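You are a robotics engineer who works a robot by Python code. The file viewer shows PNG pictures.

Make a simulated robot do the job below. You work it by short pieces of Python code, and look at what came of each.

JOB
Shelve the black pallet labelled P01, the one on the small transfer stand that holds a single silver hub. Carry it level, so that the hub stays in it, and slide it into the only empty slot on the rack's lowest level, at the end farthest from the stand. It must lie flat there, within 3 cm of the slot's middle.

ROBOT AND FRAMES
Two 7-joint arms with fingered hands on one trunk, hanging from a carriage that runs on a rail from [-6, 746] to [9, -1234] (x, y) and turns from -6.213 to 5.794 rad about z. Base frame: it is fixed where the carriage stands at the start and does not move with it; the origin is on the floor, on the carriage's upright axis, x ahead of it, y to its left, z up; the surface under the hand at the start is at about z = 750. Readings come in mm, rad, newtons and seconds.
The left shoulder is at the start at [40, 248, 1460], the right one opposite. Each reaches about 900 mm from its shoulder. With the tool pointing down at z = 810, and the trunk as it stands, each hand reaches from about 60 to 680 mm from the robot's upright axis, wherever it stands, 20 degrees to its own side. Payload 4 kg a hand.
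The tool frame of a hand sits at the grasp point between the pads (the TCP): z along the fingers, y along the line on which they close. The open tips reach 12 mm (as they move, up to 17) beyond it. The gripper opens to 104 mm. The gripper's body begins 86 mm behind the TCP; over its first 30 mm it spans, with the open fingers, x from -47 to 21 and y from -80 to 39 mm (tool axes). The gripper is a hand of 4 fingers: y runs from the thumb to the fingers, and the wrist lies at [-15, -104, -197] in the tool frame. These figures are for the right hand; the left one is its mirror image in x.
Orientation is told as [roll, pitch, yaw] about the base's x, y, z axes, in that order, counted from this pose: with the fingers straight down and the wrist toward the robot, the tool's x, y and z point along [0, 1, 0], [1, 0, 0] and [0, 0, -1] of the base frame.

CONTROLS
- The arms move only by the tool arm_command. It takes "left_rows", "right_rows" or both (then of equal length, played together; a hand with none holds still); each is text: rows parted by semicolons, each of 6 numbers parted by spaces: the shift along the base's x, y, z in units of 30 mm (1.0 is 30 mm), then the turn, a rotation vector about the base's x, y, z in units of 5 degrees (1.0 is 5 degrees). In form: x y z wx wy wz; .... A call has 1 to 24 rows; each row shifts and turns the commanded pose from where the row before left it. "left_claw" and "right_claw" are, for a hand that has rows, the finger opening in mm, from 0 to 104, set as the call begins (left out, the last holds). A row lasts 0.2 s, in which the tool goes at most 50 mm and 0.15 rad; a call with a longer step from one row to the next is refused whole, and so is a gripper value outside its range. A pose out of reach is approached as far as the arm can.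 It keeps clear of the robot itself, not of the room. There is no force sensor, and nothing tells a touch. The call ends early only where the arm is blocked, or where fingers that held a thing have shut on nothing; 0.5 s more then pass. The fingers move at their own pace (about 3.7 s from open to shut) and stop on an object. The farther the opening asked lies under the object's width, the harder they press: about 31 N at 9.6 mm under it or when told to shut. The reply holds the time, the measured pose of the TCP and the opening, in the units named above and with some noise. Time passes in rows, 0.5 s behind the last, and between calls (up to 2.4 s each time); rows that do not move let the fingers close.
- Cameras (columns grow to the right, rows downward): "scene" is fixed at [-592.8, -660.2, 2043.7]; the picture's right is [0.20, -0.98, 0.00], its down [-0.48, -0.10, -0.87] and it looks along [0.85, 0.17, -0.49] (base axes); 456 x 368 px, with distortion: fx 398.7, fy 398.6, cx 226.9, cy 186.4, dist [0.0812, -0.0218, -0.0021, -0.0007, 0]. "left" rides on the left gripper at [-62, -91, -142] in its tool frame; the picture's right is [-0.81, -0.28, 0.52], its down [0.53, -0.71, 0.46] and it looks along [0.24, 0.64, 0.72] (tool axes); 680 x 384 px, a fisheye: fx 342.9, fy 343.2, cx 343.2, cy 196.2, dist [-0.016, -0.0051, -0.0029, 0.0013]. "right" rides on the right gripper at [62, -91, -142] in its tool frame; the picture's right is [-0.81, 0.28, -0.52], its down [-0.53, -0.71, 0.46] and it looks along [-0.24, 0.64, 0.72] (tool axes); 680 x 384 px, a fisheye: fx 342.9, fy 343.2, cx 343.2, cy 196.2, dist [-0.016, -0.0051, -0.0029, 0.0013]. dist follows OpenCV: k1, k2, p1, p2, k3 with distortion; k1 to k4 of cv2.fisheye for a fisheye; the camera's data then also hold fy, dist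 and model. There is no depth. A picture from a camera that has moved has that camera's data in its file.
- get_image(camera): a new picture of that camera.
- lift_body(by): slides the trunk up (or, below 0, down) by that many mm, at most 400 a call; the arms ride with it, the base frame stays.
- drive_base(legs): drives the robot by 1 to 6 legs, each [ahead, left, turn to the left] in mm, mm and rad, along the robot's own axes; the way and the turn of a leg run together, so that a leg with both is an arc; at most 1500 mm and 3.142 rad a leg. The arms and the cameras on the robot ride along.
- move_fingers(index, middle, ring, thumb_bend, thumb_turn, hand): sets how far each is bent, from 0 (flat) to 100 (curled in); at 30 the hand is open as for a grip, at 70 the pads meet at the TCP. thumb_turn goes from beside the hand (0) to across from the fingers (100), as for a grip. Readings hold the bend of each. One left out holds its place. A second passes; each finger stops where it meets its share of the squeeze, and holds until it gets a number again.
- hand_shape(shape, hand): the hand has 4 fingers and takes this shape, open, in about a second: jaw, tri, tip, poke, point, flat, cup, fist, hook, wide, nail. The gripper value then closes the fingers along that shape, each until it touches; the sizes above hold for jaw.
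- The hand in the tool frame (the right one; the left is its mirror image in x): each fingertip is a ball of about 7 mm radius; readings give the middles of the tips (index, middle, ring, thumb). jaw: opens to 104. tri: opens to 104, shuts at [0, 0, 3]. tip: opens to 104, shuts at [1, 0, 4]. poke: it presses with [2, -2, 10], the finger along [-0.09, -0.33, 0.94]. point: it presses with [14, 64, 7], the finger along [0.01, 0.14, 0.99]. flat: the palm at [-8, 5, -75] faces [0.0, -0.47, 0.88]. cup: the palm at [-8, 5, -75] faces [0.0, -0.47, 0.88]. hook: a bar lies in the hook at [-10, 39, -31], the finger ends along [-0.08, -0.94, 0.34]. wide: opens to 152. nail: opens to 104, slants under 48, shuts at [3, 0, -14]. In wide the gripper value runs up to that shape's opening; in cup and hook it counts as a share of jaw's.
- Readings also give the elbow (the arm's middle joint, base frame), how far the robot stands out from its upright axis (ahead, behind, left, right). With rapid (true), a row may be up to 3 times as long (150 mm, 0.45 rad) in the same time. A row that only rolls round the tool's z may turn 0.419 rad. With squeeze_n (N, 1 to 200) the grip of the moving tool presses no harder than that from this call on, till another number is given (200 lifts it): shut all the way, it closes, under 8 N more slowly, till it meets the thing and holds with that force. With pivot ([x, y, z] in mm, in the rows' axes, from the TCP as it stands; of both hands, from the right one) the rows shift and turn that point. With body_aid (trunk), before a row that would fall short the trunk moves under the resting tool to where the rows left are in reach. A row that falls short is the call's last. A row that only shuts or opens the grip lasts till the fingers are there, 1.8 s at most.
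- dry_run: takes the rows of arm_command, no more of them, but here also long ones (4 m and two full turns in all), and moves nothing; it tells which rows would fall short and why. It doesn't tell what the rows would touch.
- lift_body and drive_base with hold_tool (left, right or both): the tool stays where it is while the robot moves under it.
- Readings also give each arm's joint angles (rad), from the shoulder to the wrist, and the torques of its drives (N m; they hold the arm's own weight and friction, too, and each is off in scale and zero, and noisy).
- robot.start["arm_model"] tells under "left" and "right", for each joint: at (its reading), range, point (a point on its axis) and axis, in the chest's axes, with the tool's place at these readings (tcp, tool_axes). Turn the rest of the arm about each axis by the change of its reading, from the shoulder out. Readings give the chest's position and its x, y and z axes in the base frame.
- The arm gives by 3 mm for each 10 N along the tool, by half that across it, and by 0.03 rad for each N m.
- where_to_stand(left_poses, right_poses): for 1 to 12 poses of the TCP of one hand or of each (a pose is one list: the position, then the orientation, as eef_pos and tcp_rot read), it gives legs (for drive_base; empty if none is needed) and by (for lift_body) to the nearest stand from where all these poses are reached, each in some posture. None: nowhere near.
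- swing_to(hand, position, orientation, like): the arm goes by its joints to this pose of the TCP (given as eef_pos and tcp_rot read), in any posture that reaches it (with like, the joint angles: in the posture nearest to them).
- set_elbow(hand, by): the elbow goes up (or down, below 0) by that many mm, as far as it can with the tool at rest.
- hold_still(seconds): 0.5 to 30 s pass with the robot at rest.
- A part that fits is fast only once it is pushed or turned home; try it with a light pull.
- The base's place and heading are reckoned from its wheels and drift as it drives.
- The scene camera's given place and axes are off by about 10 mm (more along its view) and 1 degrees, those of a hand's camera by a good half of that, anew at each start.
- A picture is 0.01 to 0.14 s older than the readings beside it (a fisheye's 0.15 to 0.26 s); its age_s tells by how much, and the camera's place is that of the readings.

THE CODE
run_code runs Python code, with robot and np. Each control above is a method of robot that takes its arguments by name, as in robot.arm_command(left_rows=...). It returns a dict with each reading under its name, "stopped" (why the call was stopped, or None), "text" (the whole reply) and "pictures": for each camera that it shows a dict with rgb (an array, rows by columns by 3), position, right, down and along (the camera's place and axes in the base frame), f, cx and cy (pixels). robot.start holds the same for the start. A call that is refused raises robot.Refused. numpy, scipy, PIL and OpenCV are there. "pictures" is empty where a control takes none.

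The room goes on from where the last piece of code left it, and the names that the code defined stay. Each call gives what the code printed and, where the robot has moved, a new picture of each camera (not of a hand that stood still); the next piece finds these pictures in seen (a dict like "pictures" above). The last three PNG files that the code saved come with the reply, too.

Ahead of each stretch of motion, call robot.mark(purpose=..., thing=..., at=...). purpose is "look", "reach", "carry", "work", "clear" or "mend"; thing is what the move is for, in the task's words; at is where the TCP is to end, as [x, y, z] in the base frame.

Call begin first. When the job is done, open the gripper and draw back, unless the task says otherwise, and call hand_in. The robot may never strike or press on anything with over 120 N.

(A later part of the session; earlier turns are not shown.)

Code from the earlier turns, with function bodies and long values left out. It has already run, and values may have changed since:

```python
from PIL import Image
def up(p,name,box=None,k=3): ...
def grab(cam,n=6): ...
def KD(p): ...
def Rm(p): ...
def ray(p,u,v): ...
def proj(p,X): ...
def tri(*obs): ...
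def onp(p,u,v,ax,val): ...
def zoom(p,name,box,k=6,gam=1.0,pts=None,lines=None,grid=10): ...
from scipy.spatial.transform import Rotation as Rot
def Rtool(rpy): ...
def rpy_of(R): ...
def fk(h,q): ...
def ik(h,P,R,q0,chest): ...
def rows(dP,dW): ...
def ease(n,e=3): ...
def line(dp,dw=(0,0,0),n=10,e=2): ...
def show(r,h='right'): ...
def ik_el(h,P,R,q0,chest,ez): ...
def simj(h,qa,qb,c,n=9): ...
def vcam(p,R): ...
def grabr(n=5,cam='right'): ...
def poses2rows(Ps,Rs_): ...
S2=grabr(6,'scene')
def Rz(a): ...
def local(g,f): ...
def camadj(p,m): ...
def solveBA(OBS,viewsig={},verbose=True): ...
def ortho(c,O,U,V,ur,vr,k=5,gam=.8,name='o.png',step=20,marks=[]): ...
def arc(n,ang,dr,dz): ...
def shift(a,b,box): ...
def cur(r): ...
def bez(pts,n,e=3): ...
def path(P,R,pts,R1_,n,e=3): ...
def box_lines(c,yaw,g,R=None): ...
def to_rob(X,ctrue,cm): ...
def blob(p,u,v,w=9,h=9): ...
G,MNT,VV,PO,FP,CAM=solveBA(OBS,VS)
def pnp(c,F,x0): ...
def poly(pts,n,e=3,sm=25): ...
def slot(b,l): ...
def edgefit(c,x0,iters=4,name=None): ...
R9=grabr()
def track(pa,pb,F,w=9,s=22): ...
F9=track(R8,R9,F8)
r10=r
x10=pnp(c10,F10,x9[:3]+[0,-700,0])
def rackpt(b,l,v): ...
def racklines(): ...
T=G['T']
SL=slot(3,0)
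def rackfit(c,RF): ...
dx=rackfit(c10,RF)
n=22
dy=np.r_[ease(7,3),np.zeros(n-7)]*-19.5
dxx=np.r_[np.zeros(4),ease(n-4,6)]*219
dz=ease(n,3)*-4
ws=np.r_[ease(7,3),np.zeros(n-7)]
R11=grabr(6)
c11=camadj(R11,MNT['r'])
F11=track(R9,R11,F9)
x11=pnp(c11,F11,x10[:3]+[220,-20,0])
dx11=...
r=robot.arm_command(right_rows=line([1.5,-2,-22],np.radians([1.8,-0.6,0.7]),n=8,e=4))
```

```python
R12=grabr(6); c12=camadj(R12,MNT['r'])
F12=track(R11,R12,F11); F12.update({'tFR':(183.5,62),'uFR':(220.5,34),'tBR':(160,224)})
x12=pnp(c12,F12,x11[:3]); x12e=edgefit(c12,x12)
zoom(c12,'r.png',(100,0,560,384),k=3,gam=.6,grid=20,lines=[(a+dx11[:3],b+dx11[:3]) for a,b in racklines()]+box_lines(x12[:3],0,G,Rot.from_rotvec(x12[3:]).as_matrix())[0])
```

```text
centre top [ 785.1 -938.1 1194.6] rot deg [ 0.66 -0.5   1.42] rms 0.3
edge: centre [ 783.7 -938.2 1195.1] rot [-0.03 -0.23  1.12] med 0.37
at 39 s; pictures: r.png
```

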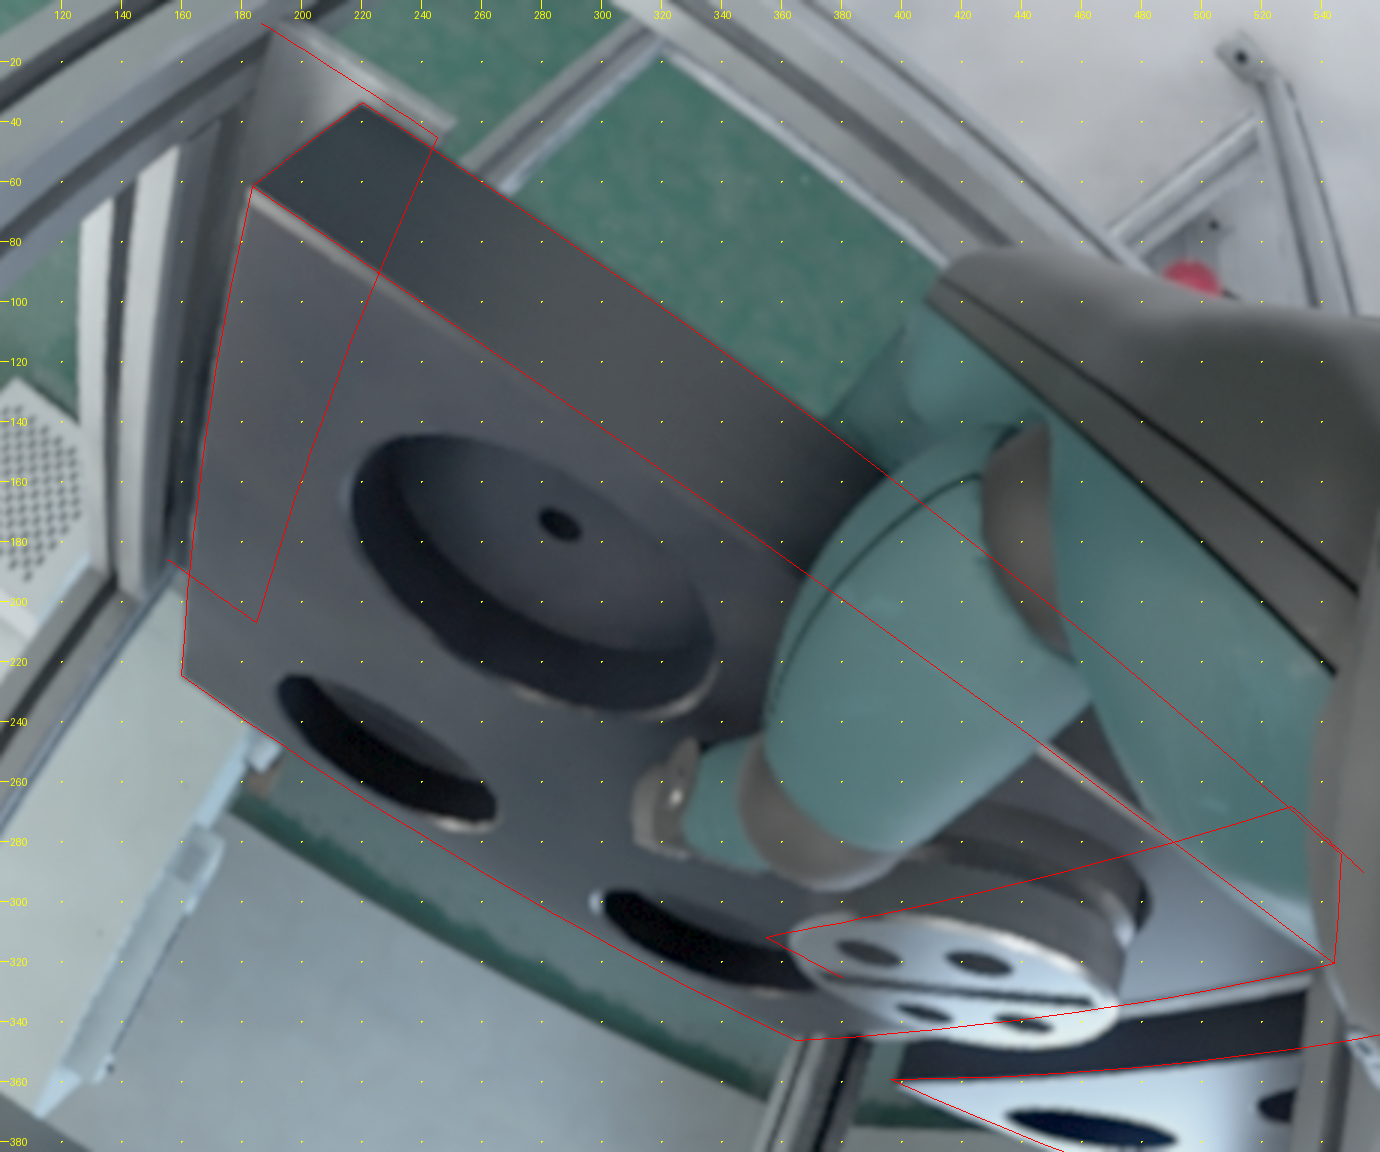

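```python
robot.mark(purpose="clear",thing="black pallet P01",at=[555,-942,1187])
r=robot.arm_command(right_rows='0 0 0 0 0 0',right_claw=54); show(r)
if r['right_opening']>45:
    r=robot.arm_command(right_rows=line([-200,0,2],n=12,e=4)); show(r); r13=r
```

```text
stopped None
t 40.6
right_eef_pos [757.4, -941.5, 1184.4]
right_tcp_rot [3.046, 1.478, -0.064]
right_opening 54.5
right_bend [49.0, 49.0, 49.0, 49.0, 100.0]
right_fingertips [[5.7, 34.8, 5.1], [-11.0, 34.9, 3.8], [-28.2, 34.6, -0.2], [0.1, -35.0, 3.2]]
right_joint angles [1.152, 0.915, -1.494, 1.466, 0.367, -0.578, -1.946]
right_joint torques [15.08, 2.92, 10.48, 1.06, -0.72, 0.33, 0.75]
right_elbow [252.6, -1093.7, 1373.6]
robot x, y, heading [7.3, -608.3, 0.011]
chest position [4.4, -609.2, 1460.7]
stands out [766.0, 94.0, 1019.0, 556.0]
stopped None
t 43.4
right_eef_pos [557.8, -942.9, 1186.0]
right_tcp_rot [3.034, 1.478, -0.076]
right_opening 54.5
right_bend [49.0, 49.0, 49.0, 49.0, 100.0]
right_fingertips [[5.7, 34.8, 5.1], [-11.0, 34.9, 3.8], [-28.2, 34.6, -0.2], [0.1, -35.0, 3.2]]
right_joint angles [0.902, 1.375, -1.456, 2.187, -0.002, -0.798, -1.611]
right_joint torques [8.79, 5.14, 9.26, 2.12, -0.82, 0.0, 0.72]
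right_elbow [125.5, -1168.7, 1407.5]
robot x, y, heading [7.3, -608.3, 0.011]
chest position [4.5, -609.3, 1460.7]
stands out [566.0, 94.0, 1019.0, 631.0]
at 43 s; pictures: scene, right
```

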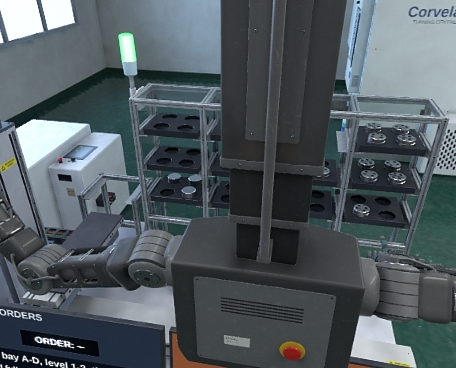

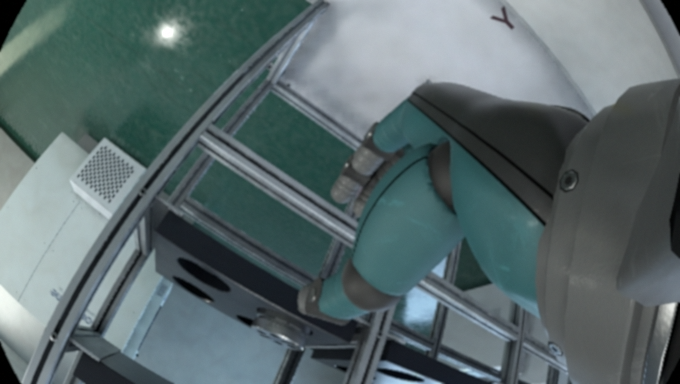

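```python
R13=grabr(6); S13=grabr(8,'scene'); c13=camadj(R13,MNT['r'])
cs=dict(CAM['S']);cs['rgb']=S13['rgb']
zoom(cs,'s.png',(320,160,440,260),k=11,gam=.7,grid=10,lines=box_lines(SL,G['ryaw'],G)[0],pts=[rackpt(3,0,local(G,k)) for k in('pFR','pBR','pBL')])
zoom(c13,'r.png',(110,160,420,384),k=4.4,gam=.6,grid=20,lines=box_lines(SL+dx[:3],G['ryaw'],G)[0])
Image.fromarray(np.hstack([S2['rgb'],S13['rgb'],np.clip(3*np.abs(S2['rgb'].astype(int)-S13['rgb']),0,255).astype(np.uint8)])).save('d.png')
```

```text
at 43 s; pictures: s.png, r.png, d.png
```

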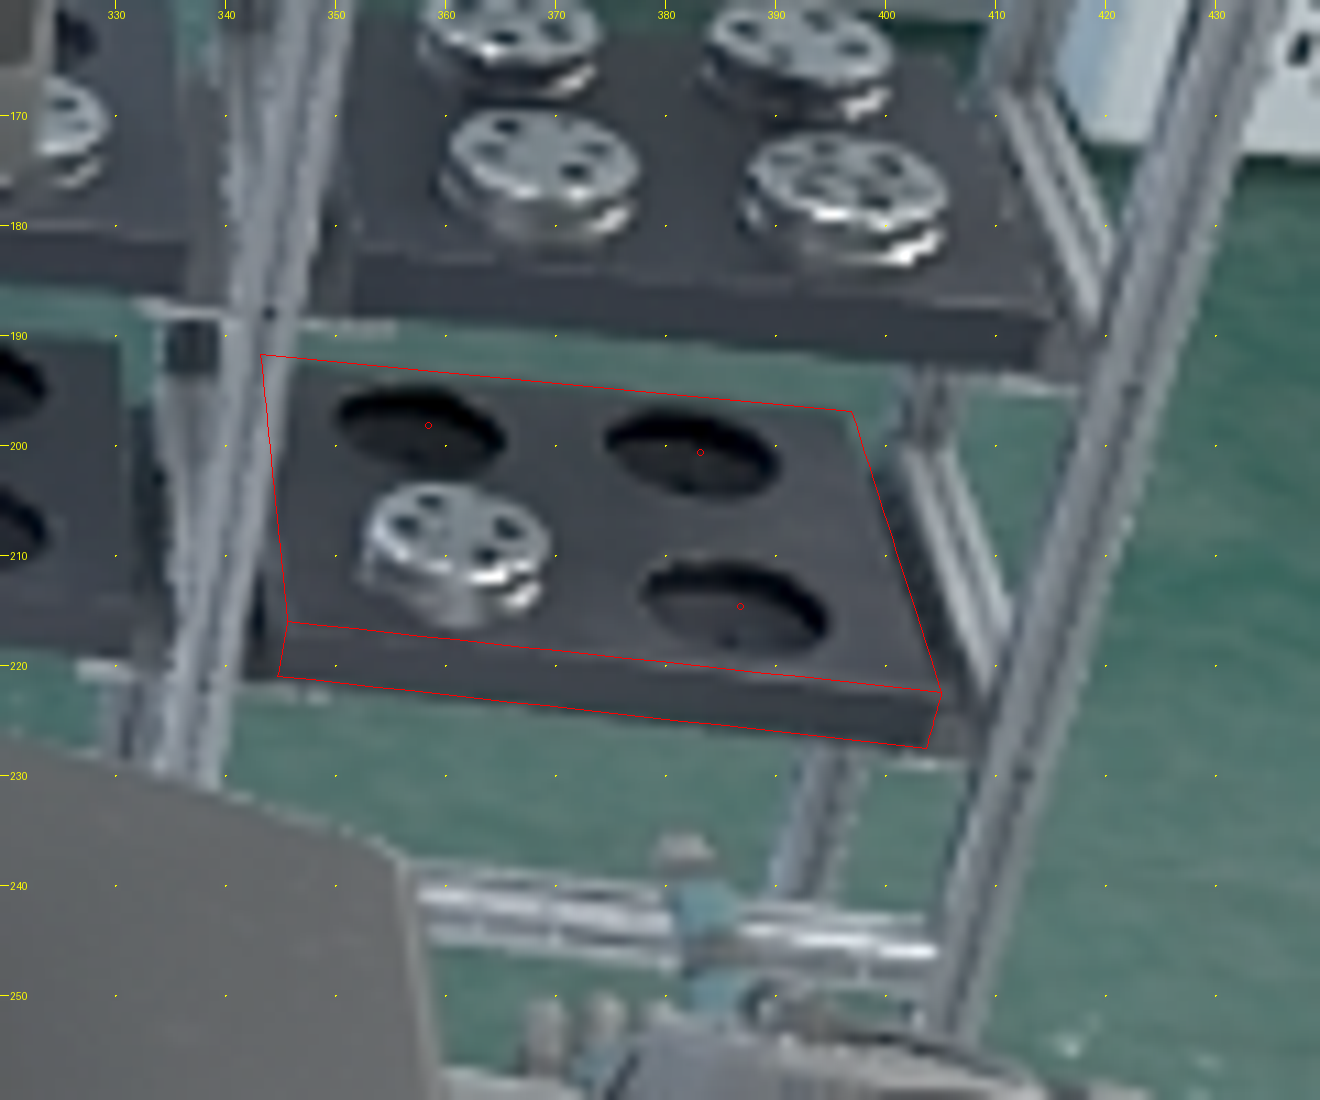

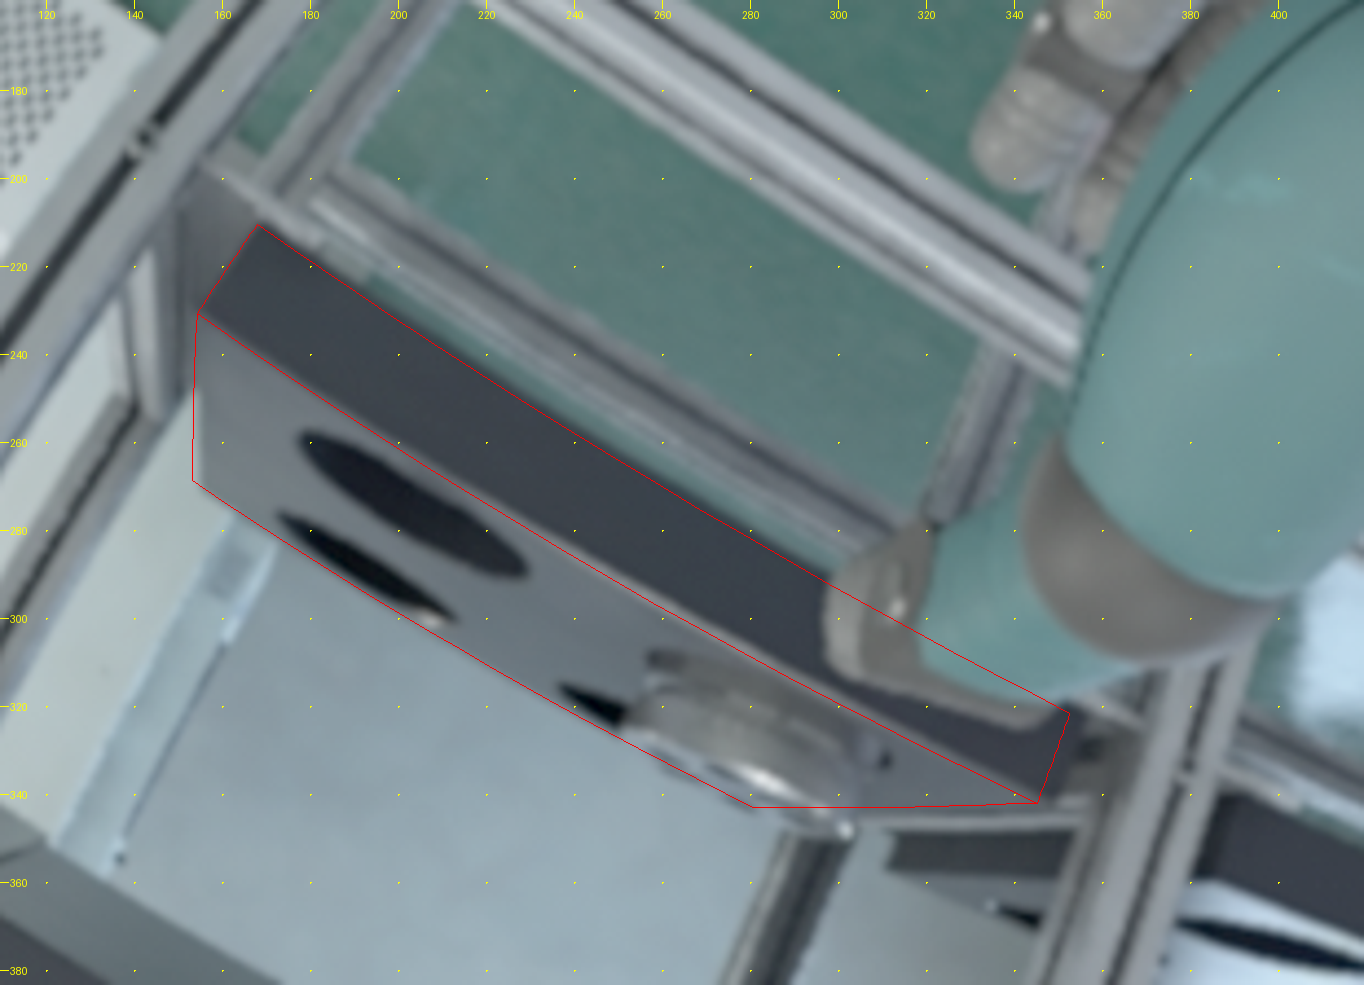

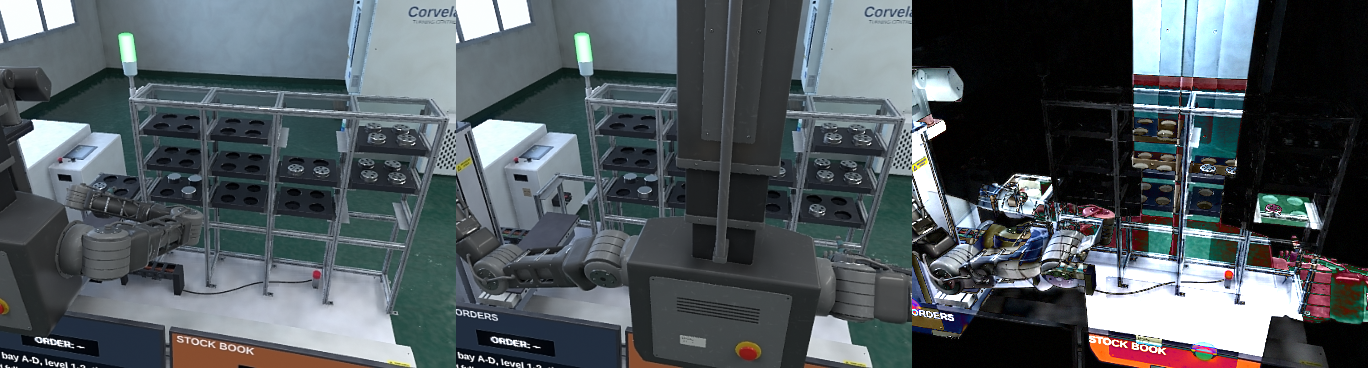

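Request:
hand_in()

```text
Handed in.
```

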